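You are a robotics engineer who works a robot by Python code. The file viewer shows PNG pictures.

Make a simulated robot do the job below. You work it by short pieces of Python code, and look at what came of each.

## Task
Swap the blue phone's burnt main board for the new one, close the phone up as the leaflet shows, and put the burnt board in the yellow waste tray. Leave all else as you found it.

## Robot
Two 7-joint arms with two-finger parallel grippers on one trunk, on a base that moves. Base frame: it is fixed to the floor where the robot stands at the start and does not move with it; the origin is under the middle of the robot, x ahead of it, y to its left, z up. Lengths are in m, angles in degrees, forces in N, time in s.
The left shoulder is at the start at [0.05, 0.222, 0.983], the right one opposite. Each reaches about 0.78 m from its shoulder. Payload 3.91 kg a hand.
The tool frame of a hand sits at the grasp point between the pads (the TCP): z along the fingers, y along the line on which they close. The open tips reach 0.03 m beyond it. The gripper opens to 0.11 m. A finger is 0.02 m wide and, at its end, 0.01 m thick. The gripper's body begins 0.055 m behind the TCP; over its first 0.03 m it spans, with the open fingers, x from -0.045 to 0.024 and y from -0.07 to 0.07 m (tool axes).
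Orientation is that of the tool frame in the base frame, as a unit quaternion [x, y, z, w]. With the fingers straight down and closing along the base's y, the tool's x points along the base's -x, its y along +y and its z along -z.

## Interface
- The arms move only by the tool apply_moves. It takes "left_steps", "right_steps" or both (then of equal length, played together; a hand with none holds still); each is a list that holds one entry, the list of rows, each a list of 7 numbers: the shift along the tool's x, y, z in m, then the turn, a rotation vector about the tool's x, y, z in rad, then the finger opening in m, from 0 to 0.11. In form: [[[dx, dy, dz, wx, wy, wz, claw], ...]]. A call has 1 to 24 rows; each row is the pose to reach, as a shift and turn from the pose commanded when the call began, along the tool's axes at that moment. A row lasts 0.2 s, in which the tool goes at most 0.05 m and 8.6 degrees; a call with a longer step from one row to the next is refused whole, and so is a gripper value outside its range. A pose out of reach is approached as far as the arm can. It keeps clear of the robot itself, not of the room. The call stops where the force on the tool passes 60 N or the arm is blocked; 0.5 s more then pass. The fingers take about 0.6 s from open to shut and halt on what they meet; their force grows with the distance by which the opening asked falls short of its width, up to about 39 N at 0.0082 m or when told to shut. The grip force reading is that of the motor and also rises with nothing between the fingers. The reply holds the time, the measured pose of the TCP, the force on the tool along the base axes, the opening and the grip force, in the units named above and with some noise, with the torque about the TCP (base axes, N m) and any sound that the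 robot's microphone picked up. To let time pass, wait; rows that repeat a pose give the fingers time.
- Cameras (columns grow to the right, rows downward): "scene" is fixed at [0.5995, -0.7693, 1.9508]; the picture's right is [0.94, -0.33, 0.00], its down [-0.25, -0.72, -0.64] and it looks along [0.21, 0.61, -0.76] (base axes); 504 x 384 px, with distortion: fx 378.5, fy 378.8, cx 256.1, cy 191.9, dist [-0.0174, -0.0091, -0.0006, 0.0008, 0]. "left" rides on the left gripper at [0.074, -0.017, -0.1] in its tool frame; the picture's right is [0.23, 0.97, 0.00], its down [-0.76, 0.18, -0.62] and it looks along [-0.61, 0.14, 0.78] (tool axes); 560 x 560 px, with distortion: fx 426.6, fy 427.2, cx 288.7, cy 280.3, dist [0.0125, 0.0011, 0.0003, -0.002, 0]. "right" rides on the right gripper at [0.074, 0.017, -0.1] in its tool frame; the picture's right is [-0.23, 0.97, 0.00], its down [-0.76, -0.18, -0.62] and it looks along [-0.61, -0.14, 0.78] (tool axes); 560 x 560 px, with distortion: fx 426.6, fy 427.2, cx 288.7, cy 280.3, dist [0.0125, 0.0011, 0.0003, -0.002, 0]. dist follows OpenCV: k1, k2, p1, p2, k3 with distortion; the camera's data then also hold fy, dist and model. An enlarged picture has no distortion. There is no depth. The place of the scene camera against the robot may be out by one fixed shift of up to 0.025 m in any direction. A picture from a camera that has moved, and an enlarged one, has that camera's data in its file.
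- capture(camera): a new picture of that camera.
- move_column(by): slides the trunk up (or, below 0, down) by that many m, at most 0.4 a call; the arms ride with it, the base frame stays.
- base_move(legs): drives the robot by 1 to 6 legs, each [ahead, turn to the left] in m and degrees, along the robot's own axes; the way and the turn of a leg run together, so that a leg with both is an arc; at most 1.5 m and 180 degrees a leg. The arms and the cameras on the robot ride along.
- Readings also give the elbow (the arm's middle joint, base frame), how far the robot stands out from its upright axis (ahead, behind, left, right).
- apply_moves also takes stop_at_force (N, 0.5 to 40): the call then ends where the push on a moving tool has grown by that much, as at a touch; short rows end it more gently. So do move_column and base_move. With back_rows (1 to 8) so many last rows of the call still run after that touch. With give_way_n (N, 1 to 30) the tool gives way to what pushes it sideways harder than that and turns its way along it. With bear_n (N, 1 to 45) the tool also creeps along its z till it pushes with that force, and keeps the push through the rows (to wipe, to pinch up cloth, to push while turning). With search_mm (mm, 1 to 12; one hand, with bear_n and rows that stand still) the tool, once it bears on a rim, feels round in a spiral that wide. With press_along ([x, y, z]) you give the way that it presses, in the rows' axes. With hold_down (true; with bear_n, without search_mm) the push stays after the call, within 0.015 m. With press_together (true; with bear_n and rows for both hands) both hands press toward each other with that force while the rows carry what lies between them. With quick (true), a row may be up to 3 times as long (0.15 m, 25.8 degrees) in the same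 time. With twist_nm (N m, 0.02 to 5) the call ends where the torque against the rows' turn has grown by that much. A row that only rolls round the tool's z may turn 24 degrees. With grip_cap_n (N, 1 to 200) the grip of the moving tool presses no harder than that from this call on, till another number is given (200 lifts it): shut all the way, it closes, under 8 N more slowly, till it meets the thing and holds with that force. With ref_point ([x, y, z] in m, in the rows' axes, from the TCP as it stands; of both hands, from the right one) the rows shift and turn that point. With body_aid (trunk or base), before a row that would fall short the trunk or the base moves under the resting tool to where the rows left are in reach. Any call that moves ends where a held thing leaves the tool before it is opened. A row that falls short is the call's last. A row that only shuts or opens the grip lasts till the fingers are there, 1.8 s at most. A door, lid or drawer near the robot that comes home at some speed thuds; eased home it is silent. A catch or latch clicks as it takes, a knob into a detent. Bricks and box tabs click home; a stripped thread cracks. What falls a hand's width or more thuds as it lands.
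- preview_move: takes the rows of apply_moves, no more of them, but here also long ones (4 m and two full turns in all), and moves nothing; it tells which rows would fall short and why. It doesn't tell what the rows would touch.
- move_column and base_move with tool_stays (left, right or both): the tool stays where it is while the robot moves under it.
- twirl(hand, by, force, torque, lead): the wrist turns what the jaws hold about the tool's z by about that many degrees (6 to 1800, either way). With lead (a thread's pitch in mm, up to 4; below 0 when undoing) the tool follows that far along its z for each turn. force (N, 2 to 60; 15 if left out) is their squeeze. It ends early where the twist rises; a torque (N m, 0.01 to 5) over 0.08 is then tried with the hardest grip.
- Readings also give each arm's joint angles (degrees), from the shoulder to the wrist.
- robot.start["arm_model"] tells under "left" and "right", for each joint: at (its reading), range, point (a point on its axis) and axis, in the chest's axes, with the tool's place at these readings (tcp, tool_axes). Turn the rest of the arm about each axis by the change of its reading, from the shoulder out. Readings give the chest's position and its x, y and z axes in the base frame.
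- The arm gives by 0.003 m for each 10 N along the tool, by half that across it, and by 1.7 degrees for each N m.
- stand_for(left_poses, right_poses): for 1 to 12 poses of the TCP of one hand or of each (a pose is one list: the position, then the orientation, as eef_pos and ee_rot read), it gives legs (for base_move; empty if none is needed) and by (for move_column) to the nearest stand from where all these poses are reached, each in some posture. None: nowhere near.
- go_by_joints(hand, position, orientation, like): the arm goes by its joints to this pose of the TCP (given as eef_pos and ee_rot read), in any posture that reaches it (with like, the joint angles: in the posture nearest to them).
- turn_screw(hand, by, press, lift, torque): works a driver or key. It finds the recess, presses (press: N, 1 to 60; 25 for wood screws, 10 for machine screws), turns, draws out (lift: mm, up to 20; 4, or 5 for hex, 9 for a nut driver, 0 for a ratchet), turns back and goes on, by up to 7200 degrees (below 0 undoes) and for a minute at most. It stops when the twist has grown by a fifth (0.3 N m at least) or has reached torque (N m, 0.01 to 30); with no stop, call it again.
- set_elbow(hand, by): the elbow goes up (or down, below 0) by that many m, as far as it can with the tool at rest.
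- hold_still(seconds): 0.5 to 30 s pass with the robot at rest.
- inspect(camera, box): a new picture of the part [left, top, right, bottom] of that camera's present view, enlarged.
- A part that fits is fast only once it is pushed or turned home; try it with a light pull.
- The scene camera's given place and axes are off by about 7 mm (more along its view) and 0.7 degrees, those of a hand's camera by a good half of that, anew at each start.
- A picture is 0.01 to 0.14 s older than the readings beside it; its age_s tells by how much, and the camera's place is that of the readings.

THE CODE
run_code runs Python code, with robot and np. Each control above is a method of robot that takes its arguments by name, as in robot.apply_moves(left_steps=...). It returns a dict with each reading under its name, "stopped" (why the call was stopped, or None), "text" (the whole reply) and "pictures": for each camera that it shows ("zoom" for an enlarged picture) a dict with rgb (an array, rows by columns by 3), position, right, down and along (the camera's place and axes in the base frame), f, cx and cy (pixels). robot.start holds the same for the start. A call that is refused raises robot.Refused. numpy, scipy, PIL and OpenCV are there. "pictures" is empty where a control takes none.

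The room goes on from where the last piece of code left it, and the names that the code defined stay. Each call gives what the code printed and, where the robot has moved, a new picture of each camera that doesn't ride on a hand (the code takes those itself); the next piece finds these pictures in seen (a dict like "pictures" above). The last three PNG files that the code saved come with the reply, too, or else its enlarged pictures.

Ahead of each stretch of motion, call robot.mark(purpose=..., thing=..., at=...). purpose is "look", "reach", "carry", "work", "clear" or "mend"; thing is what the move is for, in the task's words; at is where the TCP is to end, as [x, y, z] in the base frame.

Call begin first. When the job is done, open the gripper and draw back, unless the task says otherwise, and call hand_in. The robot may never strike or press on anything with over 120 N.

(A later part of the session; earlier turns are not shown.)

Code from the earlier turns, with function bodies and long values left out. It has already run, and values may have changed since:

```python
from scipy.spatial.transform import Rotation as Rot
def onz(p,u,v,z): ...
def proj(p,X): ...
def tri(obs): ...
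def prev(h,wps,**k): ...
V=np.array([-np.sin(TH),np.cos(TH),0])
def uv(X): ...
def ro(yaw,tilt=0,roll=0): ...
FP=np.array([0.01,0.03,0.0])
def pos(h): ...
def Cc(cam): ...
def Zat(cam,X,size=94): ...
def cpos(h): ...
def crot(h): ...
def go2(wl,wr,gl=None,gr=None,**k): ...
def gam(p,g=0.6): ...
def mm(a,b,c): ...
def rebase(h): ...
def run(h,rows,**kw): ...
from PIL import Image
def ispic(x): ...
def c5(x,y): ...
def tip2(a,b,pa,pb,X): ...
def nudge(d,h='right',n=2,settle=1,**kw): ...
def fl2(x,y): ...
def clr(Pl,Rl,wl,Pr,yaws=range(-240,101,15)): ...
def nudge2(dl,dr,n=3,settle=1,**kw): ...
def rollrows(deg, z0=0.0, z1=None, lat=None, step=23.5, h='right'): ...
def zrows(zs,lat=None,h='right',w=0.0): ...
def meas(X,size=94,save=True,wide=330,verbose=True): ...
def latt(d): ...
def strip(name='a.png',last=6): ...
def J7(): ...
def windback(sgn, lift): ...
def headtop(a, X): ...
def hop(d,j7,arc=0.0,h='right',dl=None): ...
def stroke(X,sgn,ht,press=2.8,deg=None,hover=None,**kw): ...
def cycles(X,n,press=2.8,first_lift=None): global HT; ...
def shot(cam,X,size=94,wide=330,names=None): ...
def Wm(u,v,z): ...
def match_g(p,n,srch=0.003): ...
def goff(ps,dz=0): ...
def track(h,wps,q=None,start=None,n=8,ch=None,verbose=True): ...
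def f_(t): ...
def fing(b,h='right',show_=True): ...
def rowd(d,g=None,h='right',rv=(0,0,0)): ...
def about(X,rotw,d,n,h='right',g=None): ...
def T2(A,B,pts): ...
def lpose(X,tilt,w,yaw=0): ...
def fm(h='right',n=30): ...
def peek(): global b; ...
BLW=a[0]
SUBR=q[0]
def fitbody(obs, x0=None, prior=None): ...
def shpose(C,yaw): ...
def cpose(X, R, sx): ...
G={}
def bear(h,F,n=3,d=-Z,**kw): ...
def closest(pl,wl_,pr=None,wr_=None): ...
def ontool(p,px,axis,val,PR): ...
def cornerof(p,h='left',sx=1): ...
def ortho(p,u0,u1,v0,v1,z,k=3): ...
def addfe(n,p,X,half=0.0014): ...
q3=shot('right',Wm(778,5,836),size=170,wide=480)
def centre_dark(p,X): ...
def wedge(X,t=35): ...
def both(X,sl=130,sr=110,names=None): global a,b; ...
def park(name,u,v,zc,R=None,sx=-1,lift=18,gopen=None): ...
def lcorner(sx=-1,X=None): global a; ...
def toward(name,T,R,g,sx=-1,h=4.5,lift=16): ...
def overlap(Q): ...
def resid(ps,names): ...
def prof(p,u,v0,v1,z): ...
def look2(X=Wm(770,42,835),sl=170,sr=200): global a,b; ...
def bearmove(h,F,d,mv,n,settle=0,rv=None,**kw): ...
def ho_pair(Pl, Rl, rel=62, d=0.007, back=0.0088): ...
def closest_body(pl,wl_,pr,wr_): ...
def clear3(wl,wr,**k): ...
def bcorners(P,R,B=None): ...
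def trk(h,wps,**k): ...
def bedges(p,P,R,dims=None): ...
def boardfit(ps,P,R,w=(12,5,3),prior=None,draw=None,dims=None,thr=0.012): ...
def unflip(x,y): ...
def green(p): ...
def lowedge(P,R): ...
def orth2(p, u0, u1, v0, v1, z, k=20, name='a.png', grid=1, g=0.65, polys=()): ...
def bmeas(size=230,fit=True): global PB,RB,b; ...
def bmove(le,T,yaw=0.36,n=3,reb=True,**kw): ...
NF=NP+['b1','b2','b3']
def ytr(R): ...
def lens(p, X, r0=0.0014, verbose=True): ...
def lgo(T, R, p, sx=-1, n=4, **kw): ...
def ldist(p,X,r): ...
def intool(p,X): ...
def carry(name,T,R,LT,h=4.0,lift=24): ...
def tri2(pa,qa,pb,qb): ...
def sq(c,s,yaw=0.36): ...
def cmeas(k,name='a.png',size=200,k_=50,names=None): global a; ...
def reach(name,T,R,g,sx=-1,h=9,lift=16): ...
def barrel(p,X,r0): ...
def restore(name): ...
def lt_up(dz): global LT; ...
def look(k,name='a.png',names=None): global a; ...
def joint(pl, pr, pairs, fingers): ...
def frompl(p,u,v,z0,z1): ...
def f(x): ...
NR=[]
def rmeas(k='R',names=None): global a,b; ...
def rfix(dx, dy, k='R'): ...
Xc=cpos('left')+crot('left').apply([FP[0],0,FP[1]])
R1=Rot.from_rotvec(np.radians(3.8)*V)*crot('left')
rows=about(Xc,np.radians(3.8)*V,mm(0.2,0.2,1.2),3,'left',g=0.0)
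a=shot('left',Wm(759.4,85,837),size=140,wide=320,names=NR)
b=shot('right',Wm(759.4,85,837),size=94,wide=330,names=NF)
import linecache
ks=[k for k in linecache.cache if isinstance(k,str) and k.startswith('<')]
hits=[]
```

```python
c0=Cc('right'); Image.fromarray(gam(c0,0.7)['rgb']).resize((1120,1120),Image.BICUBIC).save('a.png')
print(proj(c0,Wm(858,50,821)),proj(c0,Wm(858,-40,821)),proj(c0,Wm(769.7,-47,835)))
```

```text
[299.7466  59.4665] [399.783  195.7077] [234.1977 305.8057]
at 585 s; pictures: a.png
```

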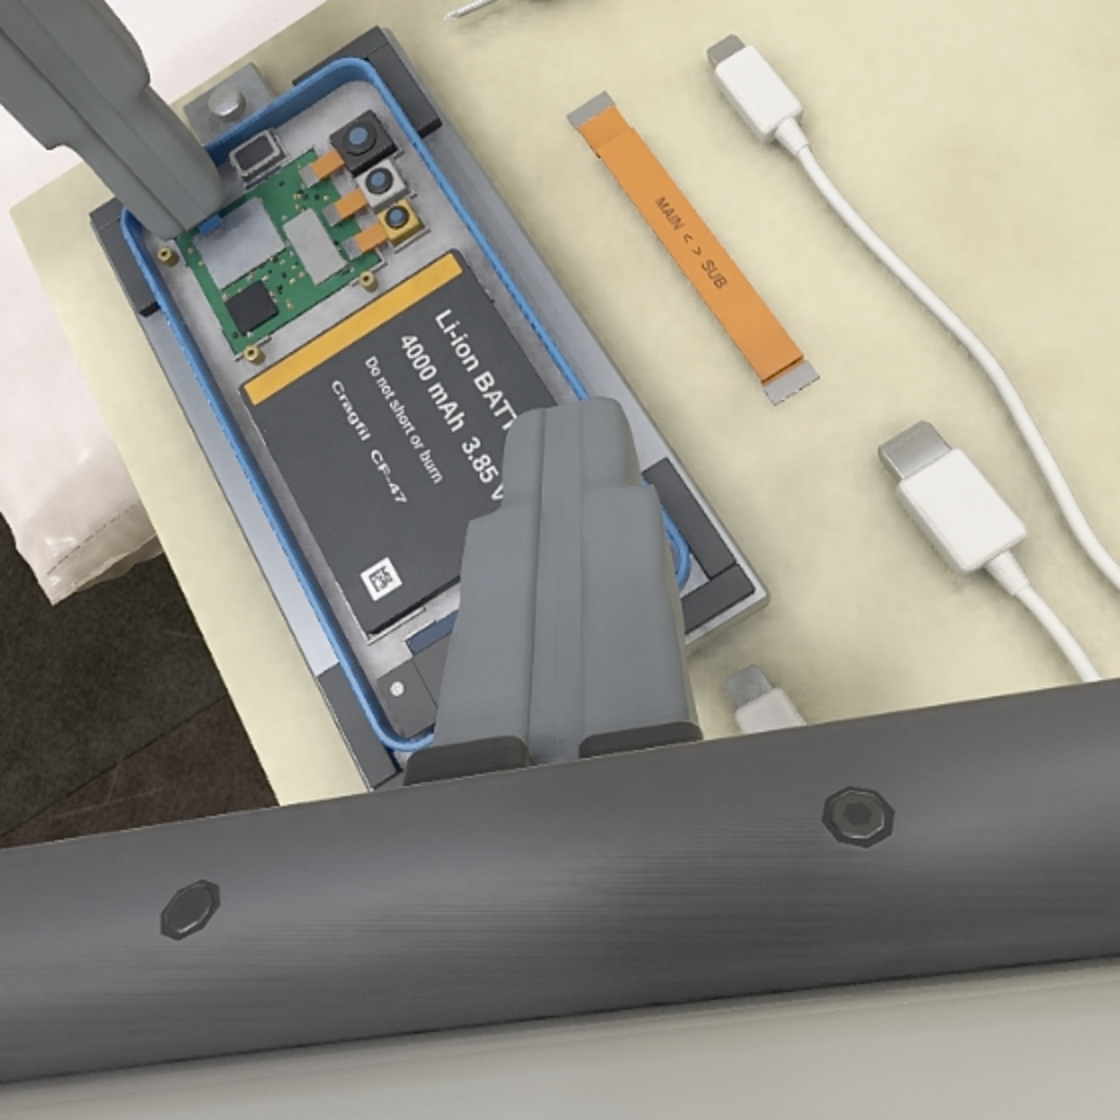

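```python
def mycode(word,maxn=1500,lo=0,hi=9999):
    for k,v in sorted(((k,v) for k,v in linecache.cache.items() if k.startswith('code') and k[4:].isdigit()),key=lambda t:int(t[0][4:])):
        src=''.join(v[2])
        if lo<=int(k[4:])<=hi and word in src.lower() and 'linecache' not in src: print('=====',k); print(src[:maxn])
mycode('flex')
```

```text
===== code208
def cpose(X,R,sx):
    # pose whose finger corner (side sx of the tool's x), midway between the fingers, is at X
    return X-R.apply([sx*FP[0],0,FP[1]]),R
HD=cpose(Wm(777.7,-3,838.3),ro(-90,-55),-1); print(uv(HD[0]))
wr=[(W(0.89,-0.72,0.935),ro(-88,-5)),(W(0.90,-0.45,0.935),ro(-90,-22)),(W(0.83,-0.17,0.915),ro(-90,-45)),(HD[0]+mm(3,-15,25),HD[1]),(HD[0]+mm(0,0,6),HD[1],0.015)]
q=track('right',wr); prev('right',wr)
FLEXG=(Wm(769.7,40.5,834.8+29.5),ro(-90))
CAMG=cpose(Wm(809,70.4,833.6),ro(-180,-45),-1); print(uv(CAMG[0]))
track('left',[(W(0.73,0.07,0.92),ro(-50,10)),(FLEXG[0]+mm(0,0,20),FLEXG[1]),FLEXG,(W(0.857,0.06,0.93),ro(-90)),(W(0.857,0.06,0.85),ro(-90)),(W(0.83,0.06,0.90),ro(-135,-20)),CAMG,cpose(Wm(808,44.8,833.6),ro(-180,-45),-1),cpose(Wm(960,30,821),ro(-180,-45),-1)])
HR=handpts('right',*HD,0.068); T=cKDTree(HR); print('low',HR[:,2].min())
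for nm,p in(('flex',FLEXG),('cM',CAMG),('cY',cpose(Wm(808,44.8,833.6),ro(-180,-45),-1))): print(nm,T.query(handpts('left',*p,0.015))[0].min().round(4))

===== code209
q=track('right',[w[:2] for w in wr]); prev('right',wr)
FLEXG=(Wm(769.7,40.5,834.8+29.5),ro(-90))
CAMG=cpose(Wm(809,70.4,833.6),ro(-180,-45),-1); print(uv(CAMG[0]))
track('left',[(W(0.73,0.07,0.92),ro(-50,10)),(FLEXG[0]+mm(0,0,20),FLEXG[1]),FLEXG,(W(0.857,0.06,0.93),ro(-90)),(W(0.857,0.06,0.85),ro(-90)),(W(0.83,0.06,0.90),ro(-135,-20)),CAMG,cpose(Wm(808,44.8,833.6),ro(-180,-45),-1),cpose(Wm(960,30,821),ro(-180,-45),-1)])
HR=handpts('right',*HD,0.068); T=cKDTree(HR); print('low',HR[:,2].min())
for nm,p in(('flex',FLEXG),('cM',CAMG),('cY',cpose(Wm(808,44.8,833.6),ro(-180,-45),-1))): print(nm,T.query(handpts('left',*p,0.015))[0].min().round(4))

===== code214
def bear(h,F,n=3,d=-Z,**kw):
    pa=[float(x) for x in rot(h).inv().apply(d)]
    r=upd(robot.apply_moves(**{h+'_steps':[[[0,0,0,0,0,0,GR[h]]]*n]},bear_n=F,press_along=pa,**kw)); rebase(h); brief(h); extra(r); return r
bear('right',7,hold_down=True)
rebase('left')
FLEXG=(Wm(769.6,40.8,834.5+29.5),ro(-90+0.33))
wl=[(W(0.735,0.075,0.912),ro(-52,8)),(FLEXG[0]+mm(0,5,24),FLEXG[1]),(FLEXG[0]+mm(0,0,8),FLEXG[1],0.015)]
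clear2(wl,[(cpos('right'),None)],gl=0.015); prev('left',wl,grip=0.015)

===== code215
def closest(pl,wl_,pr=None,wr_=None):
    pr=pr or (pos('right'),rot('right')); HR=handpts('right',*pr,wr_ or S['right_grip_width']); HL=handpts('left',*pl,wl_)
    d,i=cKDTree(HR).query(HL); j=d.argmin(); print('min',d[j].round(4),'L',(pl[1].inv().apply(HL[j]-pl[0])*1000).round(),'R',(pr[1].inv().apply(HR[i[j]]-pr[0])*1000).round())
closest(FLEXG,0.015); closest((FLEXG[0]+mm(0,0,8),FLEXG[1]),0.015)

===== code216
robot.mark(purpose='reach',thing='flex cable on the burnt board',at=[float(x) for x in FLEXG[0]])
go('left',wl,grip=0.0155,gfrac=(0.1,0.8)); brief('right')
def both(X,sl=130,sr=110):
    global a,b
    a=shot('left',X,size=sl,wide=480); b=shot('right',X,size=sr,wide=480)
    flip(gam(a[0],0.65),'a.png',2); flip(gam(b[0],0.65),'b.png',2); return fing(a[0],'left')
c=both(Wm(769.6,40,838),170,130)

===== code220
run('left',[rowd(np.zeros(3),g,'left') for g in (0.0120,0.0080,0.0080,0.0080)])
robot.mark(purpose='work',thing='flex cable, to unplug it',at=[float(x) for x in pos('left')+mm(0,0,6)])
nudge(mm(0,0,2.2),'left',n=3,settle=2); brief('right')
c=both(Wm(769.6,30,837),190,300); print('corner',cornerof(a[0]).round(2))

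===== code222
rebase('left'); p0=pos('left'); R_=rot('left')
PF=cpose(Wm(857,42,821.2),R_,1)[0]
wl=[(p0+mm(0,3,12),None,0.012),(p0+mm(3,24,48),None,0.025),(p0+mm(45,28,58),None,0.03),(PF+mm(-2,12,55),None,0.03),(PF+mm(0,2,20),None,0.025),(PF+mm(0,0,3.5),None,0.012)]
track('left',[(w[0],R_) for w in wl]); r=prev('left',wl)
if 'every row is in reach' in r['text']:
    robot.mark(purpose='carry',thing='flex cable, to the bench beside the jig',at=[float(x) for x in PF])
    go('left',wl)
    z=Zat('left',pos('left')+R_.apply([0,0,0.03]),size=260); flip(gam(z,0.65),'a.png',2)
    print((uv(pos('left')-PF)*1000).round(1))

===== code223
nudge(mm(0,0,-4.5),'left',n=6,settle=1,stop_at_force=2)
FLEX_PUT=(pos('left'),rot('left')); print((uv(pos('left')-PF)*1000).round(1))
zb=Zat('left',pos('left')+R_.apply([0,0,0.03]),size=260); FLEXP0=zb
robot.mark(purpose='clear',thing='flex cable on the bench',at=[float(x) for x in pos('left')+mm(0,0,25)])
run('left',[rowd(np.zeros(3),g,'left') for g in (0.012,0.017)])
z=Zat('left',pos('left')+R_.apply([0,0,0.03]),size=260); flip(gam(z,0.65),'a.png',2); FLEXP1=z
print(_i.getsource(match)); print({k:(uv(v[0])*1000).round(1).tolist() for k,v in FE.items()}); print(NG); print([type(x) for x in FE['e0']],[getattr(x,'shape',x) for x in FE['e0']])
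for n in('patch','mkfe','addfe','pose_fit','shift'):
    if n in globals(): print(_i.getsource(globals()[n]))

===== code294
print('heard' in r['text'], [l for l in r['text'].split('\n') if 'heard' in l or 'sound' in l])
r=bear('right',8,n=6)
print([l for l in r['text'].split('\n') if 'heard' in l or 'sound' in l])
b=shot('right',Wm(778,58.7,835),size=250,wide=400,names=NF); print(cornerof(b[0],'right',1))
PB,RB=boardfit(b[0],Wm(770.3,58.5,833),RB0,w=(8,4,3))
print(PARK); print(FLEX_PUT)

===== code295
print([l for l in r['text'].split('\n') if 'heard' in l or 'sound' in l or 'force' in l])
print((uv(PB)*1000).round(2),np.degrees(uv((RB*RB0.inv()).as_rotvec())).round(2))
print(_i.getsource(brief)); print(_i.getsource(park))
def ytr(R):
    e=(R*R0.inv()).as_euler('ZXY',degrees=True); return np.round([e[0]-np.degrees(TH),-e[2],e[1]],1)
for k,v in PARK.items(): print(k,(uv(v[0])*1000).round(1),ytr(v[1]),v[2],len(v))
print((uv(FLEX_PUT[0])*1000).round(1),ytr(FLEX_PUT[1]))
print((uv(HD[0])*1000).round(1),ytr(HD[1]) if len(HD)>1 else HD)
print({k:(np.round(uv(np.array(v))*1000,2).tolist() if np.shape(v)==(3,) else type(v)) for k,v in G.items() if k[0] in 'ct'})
at 585 s; pictures: none, as the robot has not moved
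```

```python
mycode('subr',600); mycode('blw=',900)
Image.fromarray(gam(SUBR,0.6)['rgb']).resize((1000,1000),Image.BICUBIC).save('a.png')
Image.fromarray(gam(BLW,0.6)['rgb']).resize((1000,1000),Image.BICUBIC).save('b.png')
Image.fromarray(gam(q3[1],0.6)['rgb']).resize((1000,1000),Image.BICUBIC).save('c.png')
print({k:(uv(G[k])*1000).round(2).tolist() for k in G if k.startswith('pF')})
```

```text
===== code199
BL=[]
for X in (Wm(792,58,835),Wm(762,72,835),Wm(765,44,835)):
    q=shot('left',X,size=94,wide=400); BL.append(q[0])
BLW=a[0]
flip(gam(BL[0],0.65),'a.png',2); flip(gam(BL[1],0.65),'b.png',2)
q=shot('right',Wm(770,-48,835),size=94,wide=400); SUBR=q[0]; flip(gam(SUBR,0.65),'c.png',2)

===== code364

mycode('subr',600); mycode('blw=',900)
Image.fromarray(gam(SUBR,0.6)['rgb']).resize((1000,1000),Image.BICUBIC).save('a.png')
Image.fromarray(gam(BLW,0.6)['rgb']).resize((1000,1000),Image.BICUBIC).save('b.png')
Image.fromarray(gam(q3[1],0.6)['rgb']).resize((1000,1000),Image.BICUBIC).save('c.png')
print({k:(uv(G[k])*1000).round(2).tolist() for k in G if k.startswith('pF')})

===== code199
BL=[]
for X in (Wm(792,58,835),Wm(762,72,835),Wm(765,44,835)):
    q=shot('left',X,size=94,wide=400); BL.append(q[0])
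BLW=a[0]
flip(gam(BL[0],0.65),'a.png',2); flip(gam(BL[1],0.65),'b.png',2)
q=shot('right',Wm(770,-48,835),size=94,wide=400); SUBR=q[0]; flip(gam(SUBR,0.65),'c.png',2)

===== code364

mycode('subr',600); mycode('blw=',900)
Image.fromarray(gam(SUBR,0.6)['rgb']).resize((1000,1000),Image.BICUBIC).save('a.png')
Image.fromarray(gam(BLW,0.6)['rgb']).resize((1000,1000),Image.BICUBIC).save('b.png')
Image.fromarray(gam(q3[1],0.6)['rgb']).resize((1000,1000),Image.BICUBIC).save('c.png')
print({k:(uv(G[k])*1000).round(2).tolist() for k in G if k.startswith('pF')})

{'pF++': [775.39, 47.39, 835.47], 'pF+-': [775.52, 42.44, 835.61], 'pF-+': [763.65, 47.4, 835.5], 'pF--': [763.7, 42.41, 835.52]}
at 585 s; pictures: a.png, b.png, c.png
```

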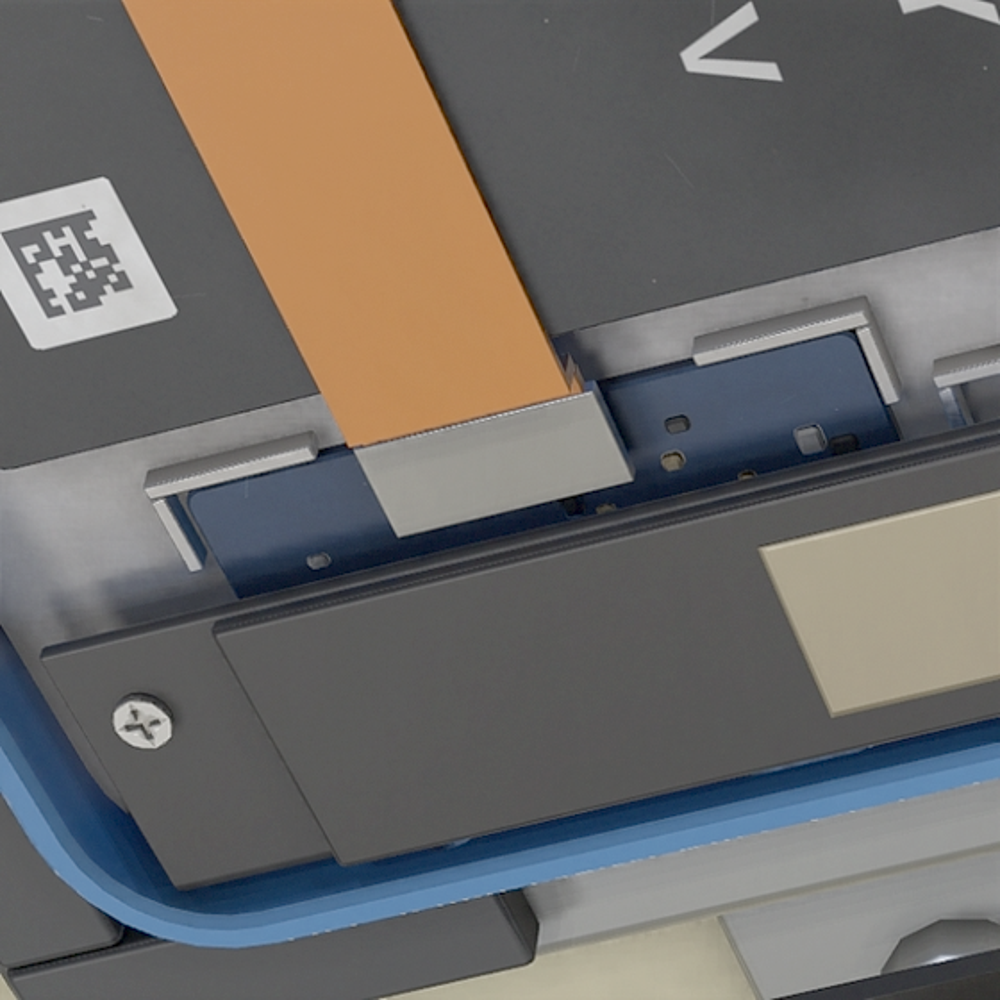

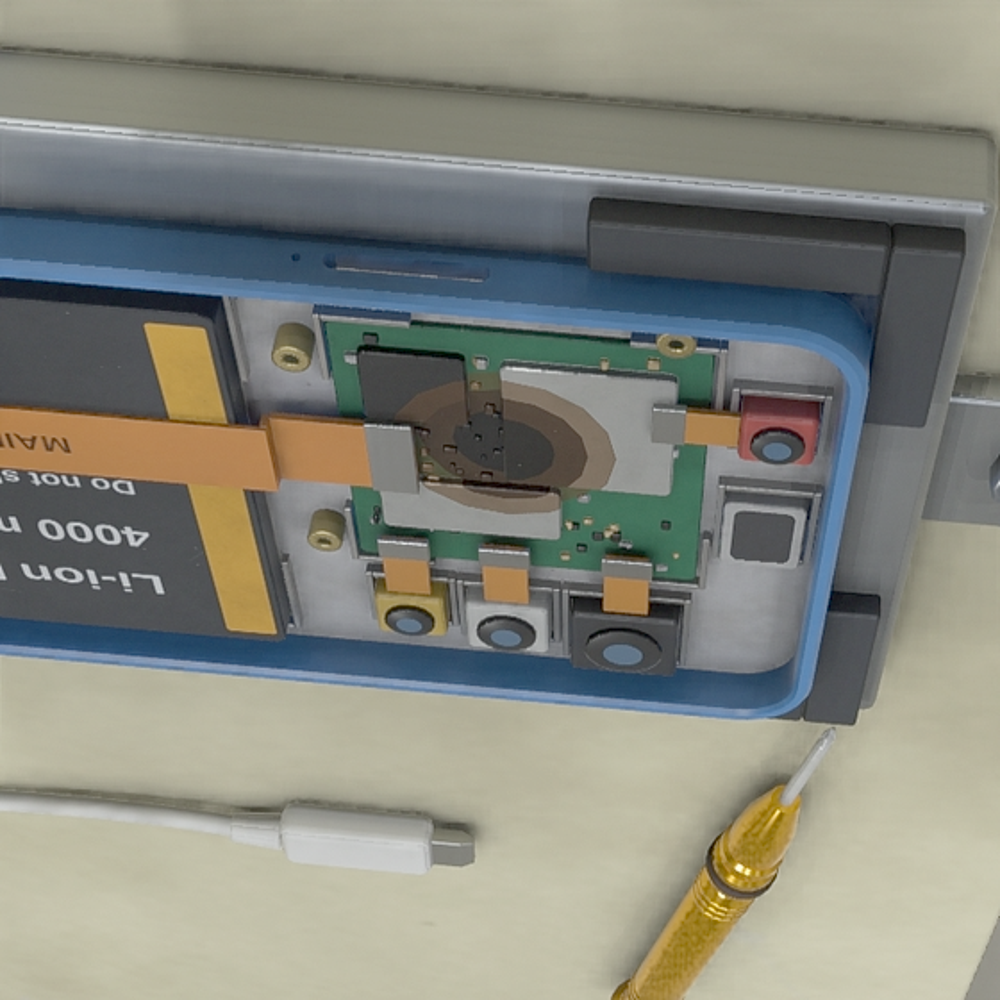

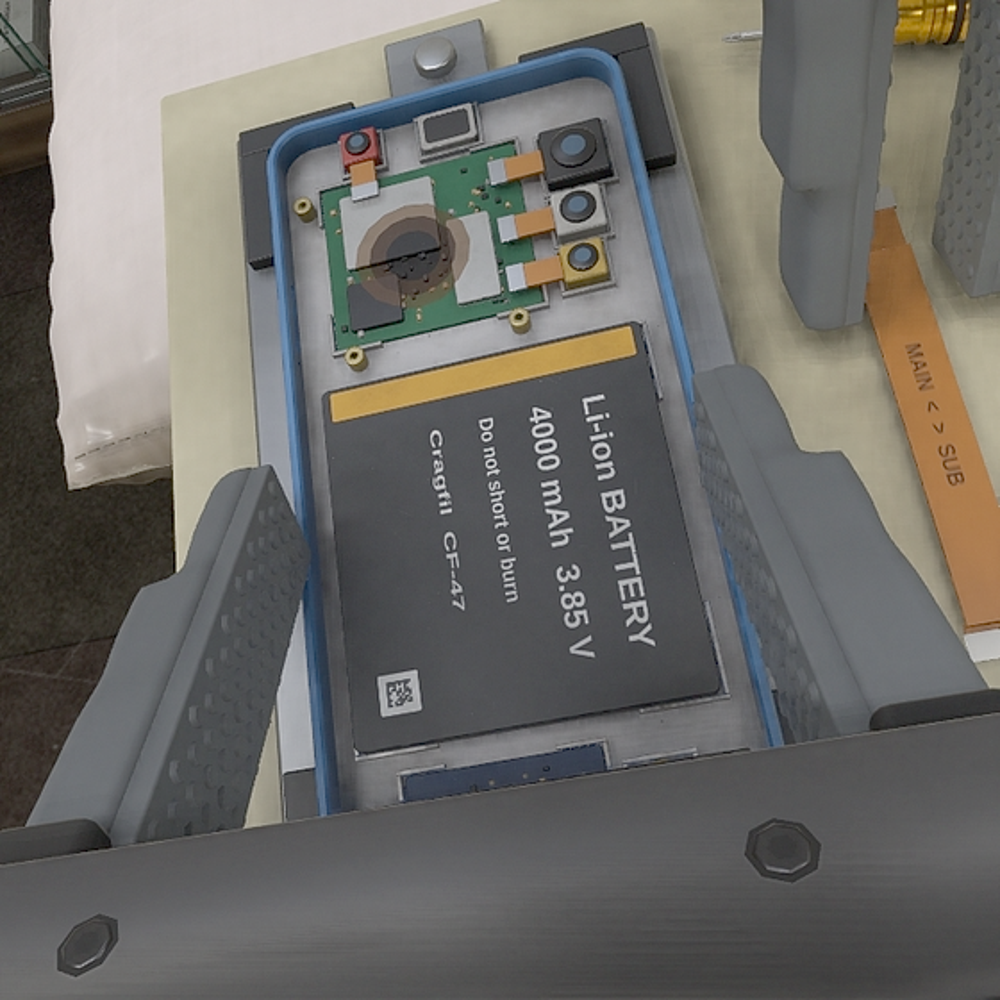

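```python
i1=orth2(SUBR,752,790,-56,-28,837.1,k=24,name=None,g=0.6)
i2=orth2(SUBR,752,790,-56,-28,835.5,k=24,name=None,g=0.6)
o=Image.new('RGB',(i1.width,i1.height*2)); o.paste(i1,(0,0)); o.paste(i2,(0,i1.height)); o.save('a.png')
print(uv(SUBR['position'])*1000)
c0=Cc('right')
bz1=shot('right',Wm(858,48,821),size=94,wide=400,names=NF)
bz2=shot('right',Wm(858,-35,821),size=94,wide=400,names=NF)
Image.fromarray(gam(bz1[0],0.8)['rgb']).resize((1000,1000),Image.BICUBIC).save('b.png')
Image.fromarray(gam(bz2[0],0.8)['rgb']).resize((1000,1000),Image.BICUBIC).save('c.png')
print(uv(bz1[0]['position'])*1000)
```

```text
[ 837.8979   63.3358 1026.0299]
loc 2 d [-0.07 -1.24  0.96] [-0.   -0.05  0.09] rms 0.022 []
loc 1 d [-0.21 -0.3  -0.21] [-0.01  0.    0.01] rms 0.0 []
[ 802.4296  -99.9475 1009.7998]
at 585 s; pictures: a.png, b.png, c.png
```

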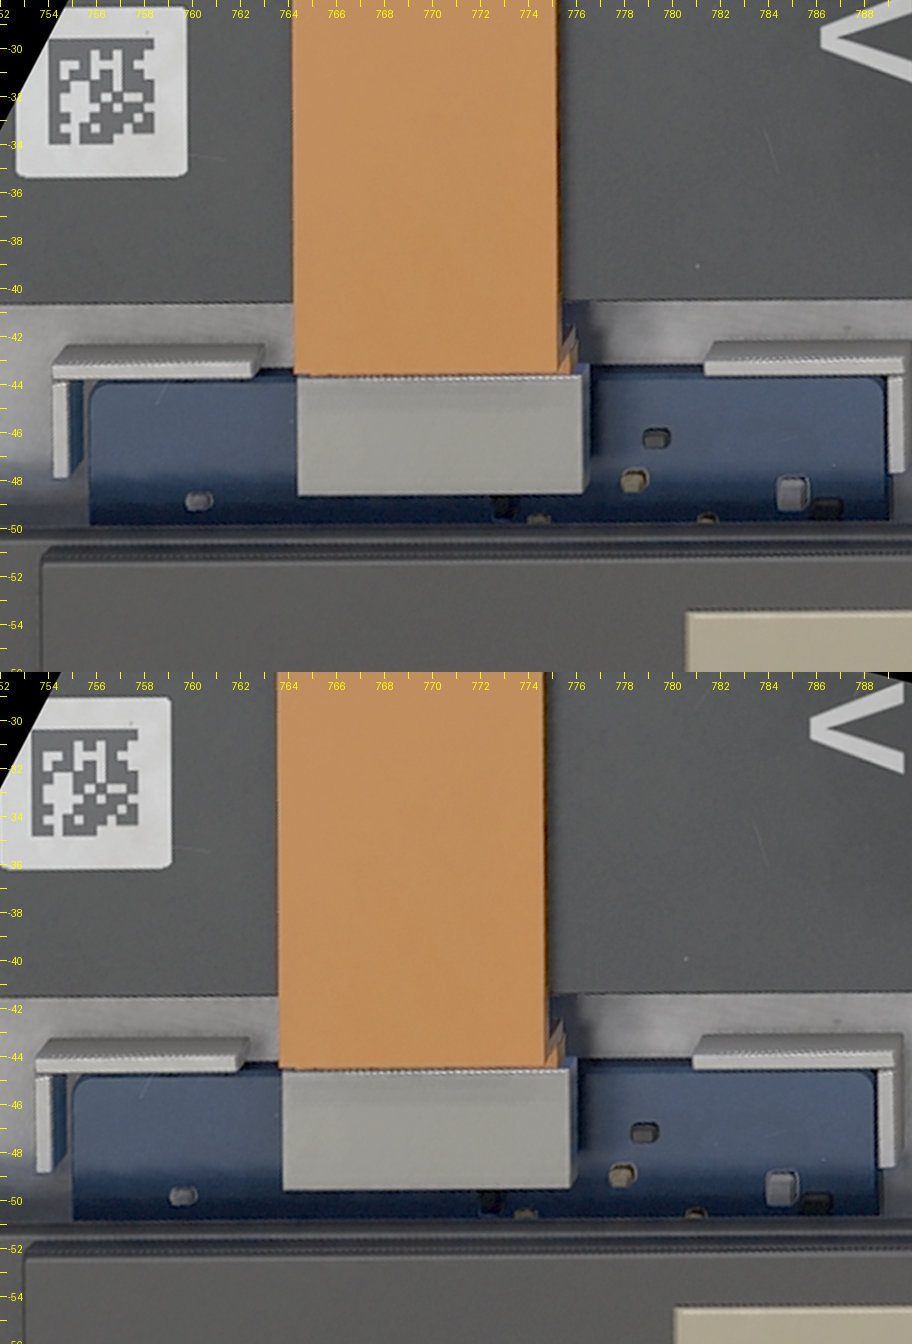

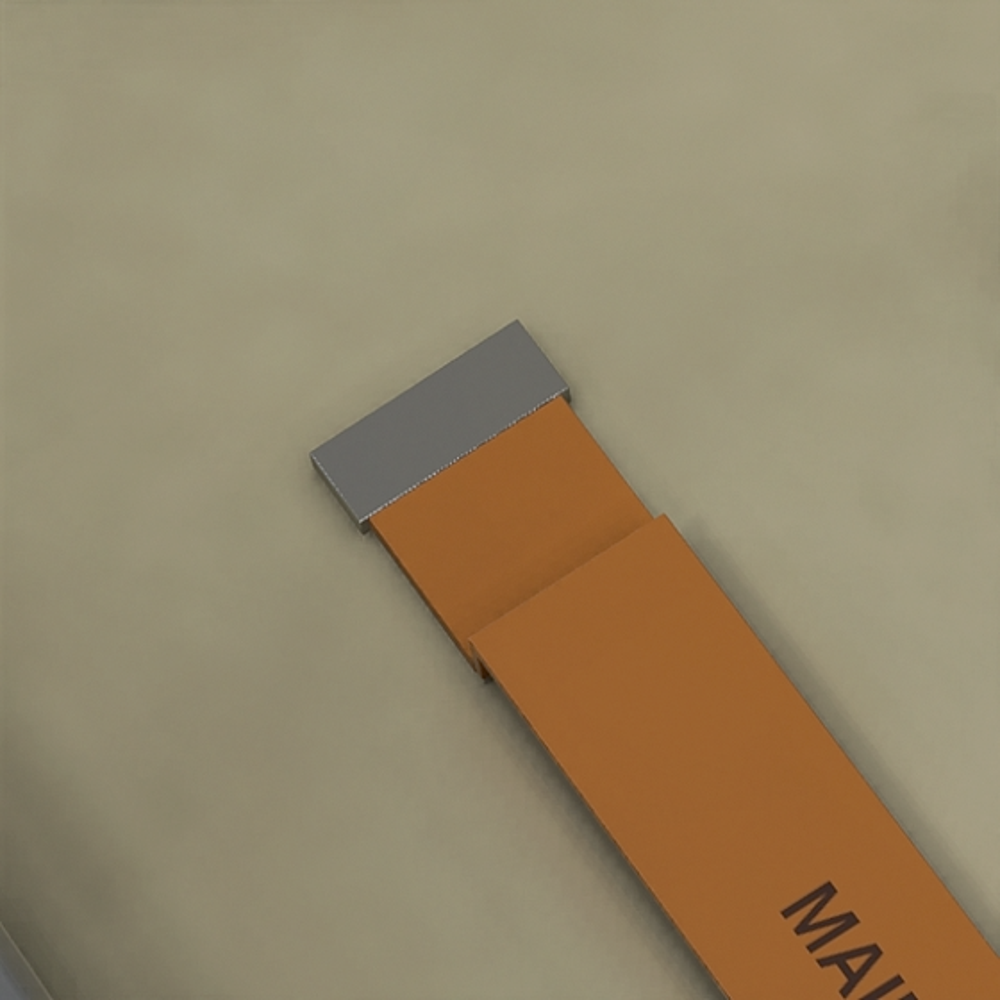

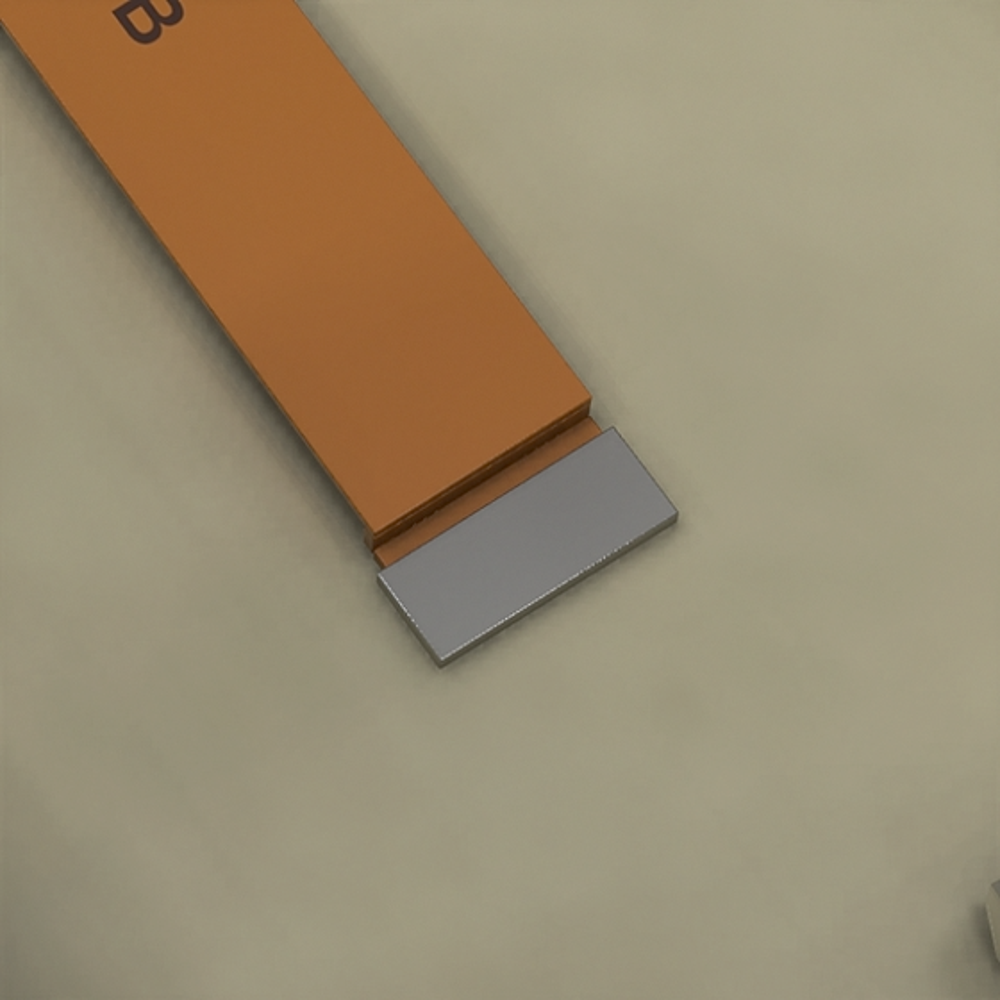

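```python
s=560/1000
def px(p,x,y,z,s=0.56): return uv(onz(p,x*s-0.5,y*s-0.5,z/1000))*1000
mp=[px(bz1[0],*q,820.7) for q in [(311,455),(517,320),(569,389),(360,520)]]
sp=[px(bz2[0],*q,820.7) for q in [(377,573),(613,427),(678,512),(442,660)]]
print(np.round(mp,2),np.round(sp,2))
print('main',np.mean(mp,0).round(2),'sub',np.mean(sp,0).round(2))
d=np.mean(mp,0)-np.mean(sp,0); print('len',np.linalg.norm(d),'yaw',np.degrees(np.arctan2(-d[0],d[1])))
st=[px(bz1[0],*q,822.4) for q in [(469,640),(665,514)]]+[px(bz2[0],*q,822.4) for q in [(374,531),(591,398)]]
print(np.round(st,2))
```

```text
[[851.84  56.14 820.7 ]
 [863.73  56.27 820.7 ]
 [863.75  51.32 820.7 ]
 [851.92  51.47 820.7 ]] [[851.55 -34.87 820.7 ]
 [863.38 -34.91 820.7 ]
 [863.43 -39.72 820.7 ]
 [851.62 -39.77 820.7 ]]
main [857.81  53.8  820.7 ] sub [857.49 -37.32 820.7 ]
len 91.11453959131073 yaw -0.19992186756552371
[[852.34  41.14 822.4 ]
 [863.3   41.17 822.4 ]
 [852.05 -33.76 822.4 ]
 [862.82 -33.85 822.4 ]]
at 585 s; pictures: none, as the robot has not moved
```

```python
rebase('left'); rebase('right')
RFX=ro(-90+0.0,22); p0=pos('left'); P=cpose(Wm(857.9,41.3,821.1),RFX,1)[0]; d=P-p0; d[2]=0
wl=[(p0+mm(0,0,11),None,0.012),(p0+mm(0,0,17)+0.25*d,None,0.035),(P+mm(0,0,30)-0.12*d,RFX,0.035),(P+mm(0,0,9),RFX,0.012)]
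wr=[(cpos('right'),None)]
r=prev('left',wl); clear3(wl,wr,gl=0.0155,gr=0.062)
```

```text
6 every row is in reach
6 [106, 85, 71, 74, 77, 79]
at 585 s; pictures: scene
```

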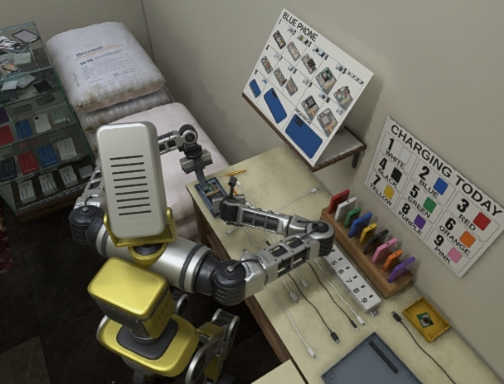

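```python
robot.mark(purpose='reach',thing='flex cable on the bench',at=[float(x) for x in P])
go2(wl,wr,gl=0.0155,gr=0.062,gfrac=(0.25,0.8),settle=1)
a=[Zat('left',Wm(858,46,821),size=170)]
Image.fromarray(gam(a[0],0.7)['rgb']).resize((1000,1000),Image.BICUBIC).save('a.png')
b=shot('right',Wm(759.4,85,837),size=130,wide=330,names=NF)
Image.fromarray(gam(b[0],0.6)['rgb']).resize((1000,1000),Image.BICUBIC).save('b.png')
c0=Cc('right'); Image.fromarray(gam(c0,0.7)['rgb']).resize((1120,1120),Image.BICUBIC).save('c.png')
print(cornerof(a[0],'left',1))
```

```text
left t 586.4 uvz [0.8578 0.0419 0.857 ] err [-0.1 -1.5 -4.1] ytr [-90.27  22.24  -0.46] F [ 0.3  0.9 -0.5] w 0.0151 ff 0.1 J [ 78   6 -71  45  91 -94 -89] stop None
right t 586.4 uvz [ 0.7978 -0.0634  0.8868] err [0.3 0.6 0.3] ytr [-111.87  -51.67    0.27] F [-0.1 -0.4  0.6] w 0.0622 ff 0.0 J [  81   38  -97  129 -153   65   75] stop None
loc 5 d [ 0.46 -1.75  0.97] [0.02 0.15 0.  ] rms 0.116 ['p3']
[857.5581  39.6462 826.0174]
at 586 s; pictures: scene, a.png, b.png, c.png
```

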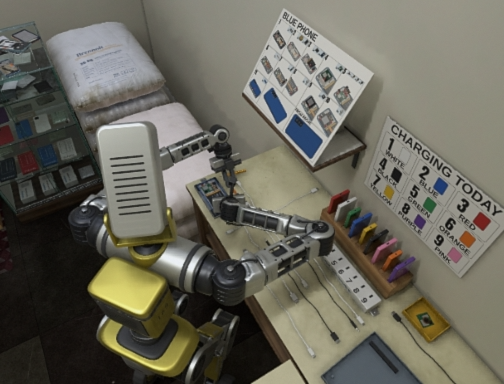

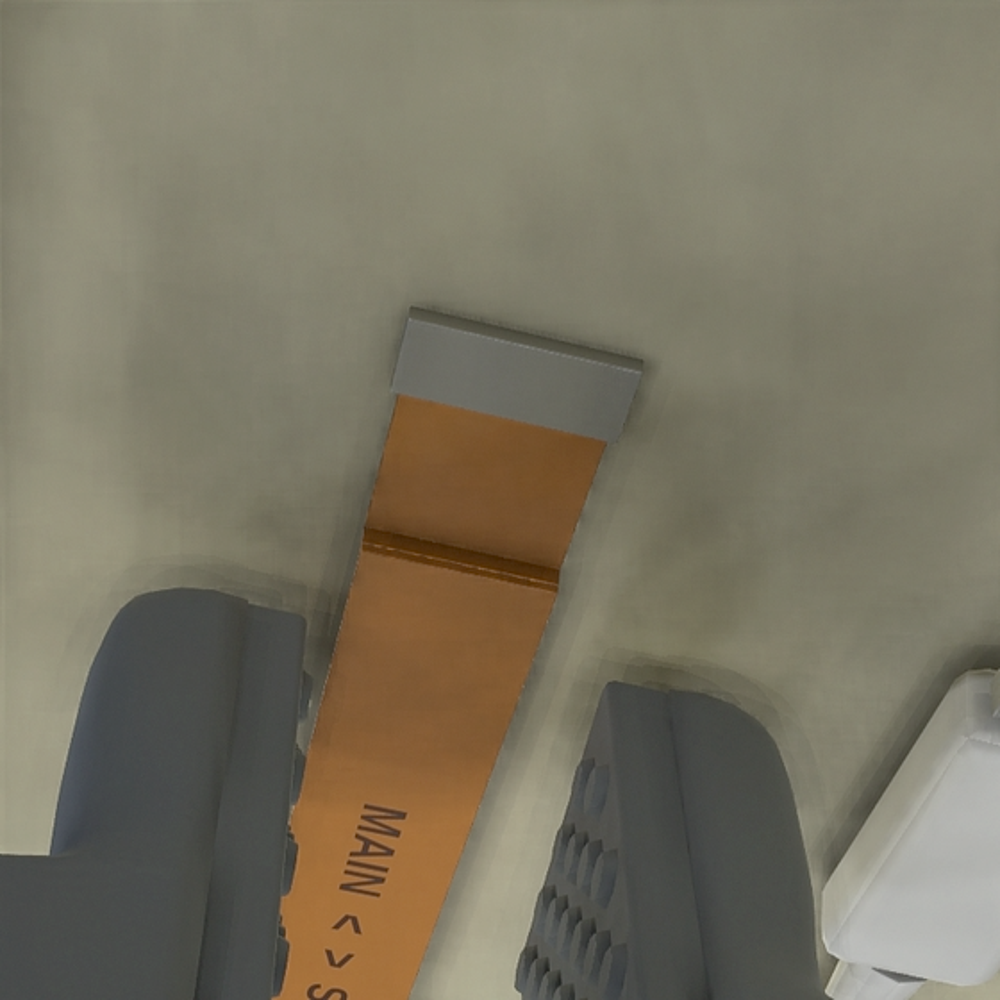

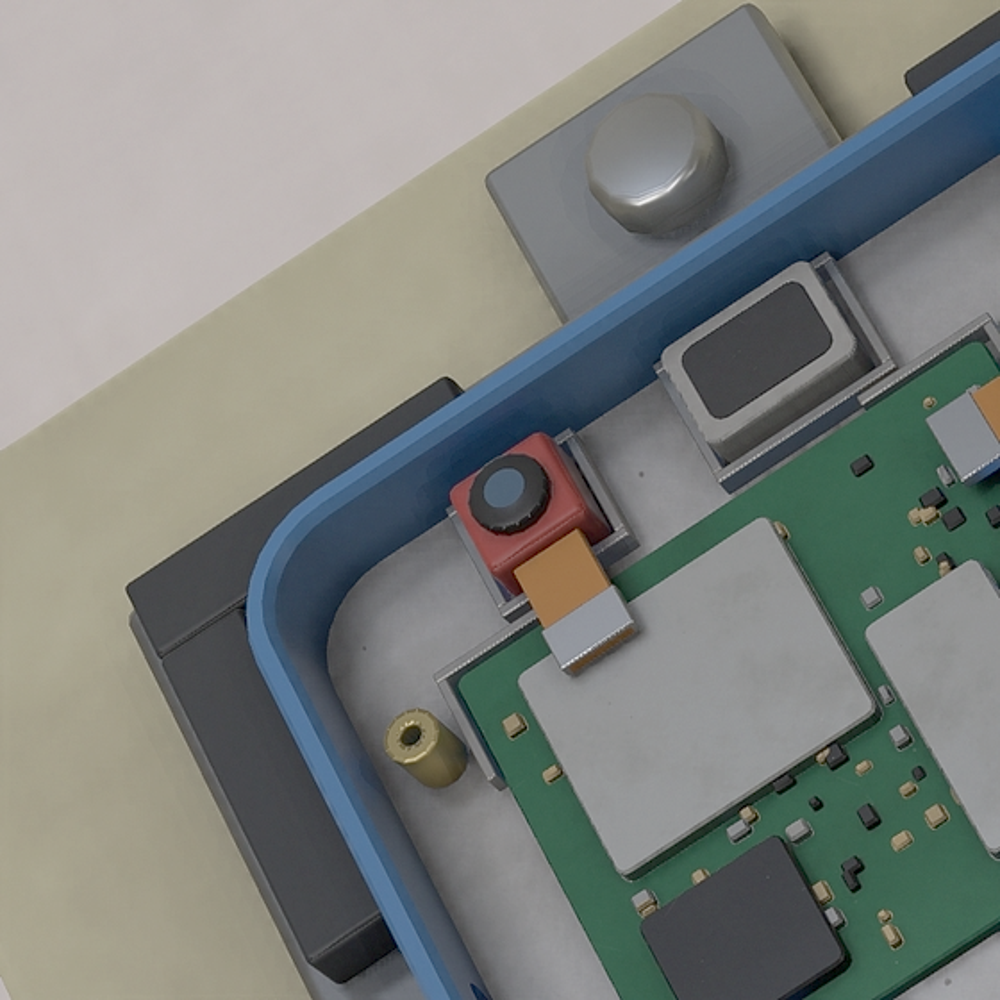

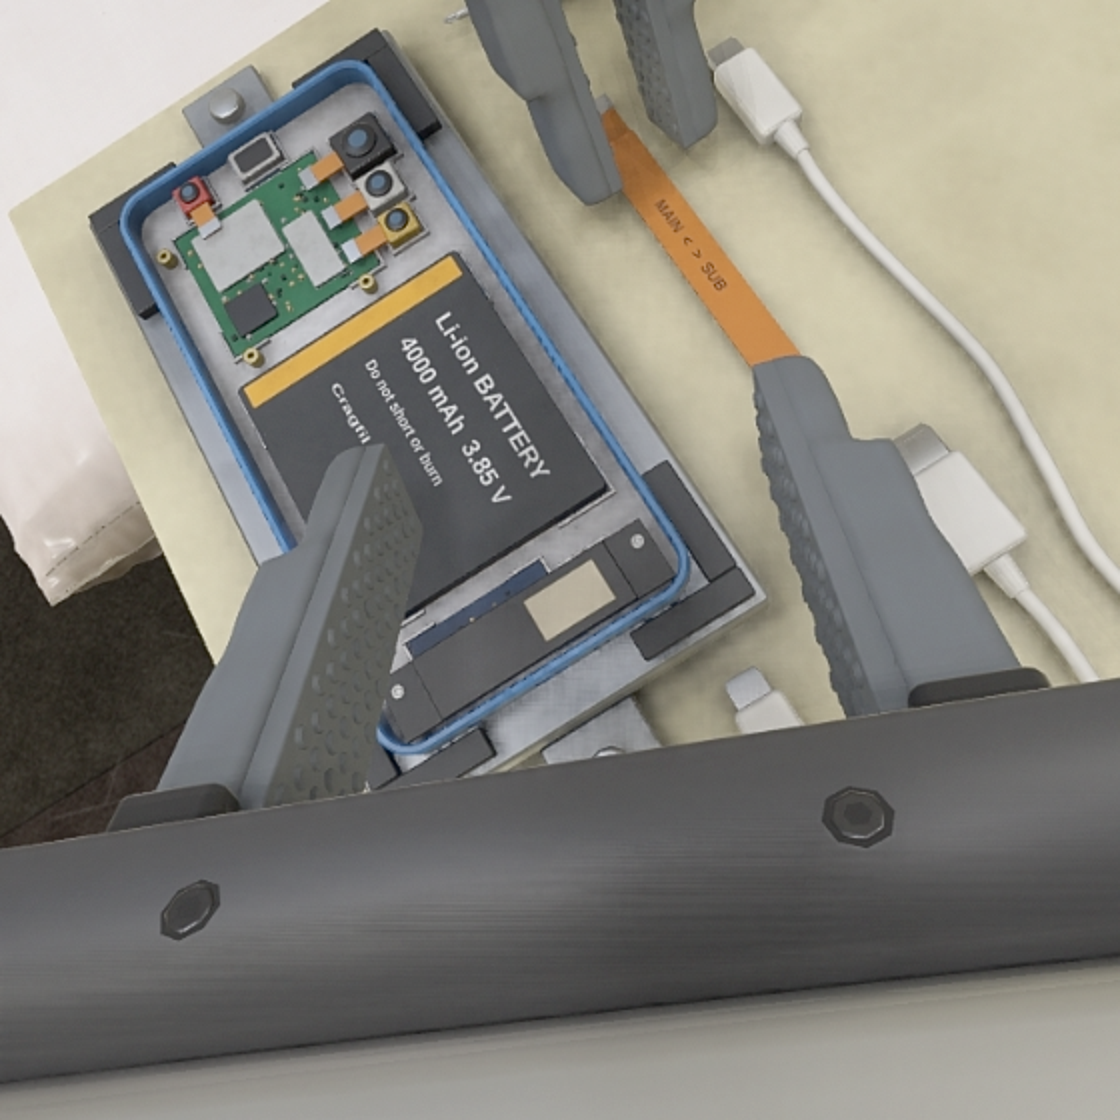

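```python
from scipy.optimize import least_squares
pl=[(410.5,318),(641,372.5),(621.5,434),(391,384)]
for z in (820,820.7,821.5,822.5):
    m=np.array([px(a[0],*q,z) for q in pl]); s_=np.array([px(a[0],*q,z+1.7) for q in [(361,549),(556,591)]])
    print(z,m.round(2).tolist(),'w',np.linalg.norm(m[0]-m[1]).round(2),s_.round(2).tolist(),np.linalg.norm(s_[0]-s_[1]).round(2))
for qa,qb in zip(pl[:2]+[(361,549),(556,591)],[(311,455),(517,320),(469,640),(665,514)]):
    X=tri([(a[0],qa[0]*.56-.5,qa[1]*.56-.5),(bz1[0],qb[0]*.56-.5,qb[1]*.56-.5)]); X=X[0] if isinstance(X,tuple) else X; print((uv(X)*1000).round(2))
for q in [(305,760),(412,990),(557,591),(361,549)]: print(px(a[0],*q,822.4).round(2))
print(fing(a[0],'left'))
```

```text
820 [[850.95, 56.1, 820.0], [862.87, 56.06, 820.0], [863.04, 51.75, 820.0], [850.83, 51.56, 820.0]] w 11.92 [[851.35, 41.02, 821.7], [862.33, 41.09, 821.7]] 10.98
820.7 [[850.9, 56.74, 820.7], [862.73, 56.7, 820.7], [862.9, 52.42, 820.7], [850.77, 52.23, 820.7]] w 11.84 [[851.29, 41.78, 822.4], [862.2, 41.85, 822.4]] 10.9
821.5 [[850.83, 57.47, 821.5], [862.57, 57.43, 821.5], [862.74, 53.19, 821.5], [850.71, 52.99, 821.5]] w 11.74 [[851.23, 42.64, 823.2], [862.04, 42.71, 823.2]] 10.81
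822.5 [[850.76, 58.38, 822.5], [862.37, 58.33, 822.5], [862.53, 54.14, 822.5], [850.64, 53.95, 822.5]] w 11.61 [[851.14, 43.73, 824.2], [861.84, 43.8, 824.2]] 10.7
[851.41  56.35 820.42]
[863.28  56.36 820.5 ]
[851.85  41.32 822.13]
[862.82  41.32 822.1 ]
[851.26  22.71 822.4 ]
[862.43   0.04 822.4 ]
[862.25  41.86 822.4 ]
[851.29  41.78 822.4 ]
pad corners [[865.11, 39.61, 825.96], [865.08, 21.76, 833.26], [850.01, 39.68, 826.08], [849.98, 21.83, 833.38]] mid [857.55  30.72 829.67]
[[865.1077  39.6107 825.9574]
 [865.0817  21.7553 833.2598]
 [850.0084  39.6817 826.0773]
 [849.9824  21.8264 833.3797]]
at 586 s; pictures: none, as the robot has not moved
```

```python
r=lgo((856.8,41.9,820.9),ro(-90,22),a[0],sx=1,n=4,stop_at_force=2)
a=[Zat('left',Wm(857,46,821),size=170)]
Image.fromarray(gam(a[0],0.7)['rgb']).resize((1000,1000),Image.BICUBIC).save('a.png')
print(cornerof(a[0],'left',1))
b=shot('right',Wm(857,40,822),size=94,wide=400,names=NF)
Image.fromarray(gam(b[0],0.6)['rgb']).resize((1000,1000),Image.BICUBIC).save('b.png')
```

```text
d [-1.01  2.12 -5.11]
left t 587.6 uvz [0.8574 0.0443 0.8515] err [ 0.6  0.3 -0.4] ytr [-89.78  21.68  -0.2 ] F [-0.1 -0.4  0.8] w 0.015 ff 0.1 J [ 77   7 -71  46  90 -94 -89] stop None
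[857.3392  42.3545 820.496 ]
loc 2 d [-0.01 -1.12  0.7 ] [-0.01 -0.02  0.04] rms 0.012 []
at 588 s; pictures: scene, a.png, b.png
```

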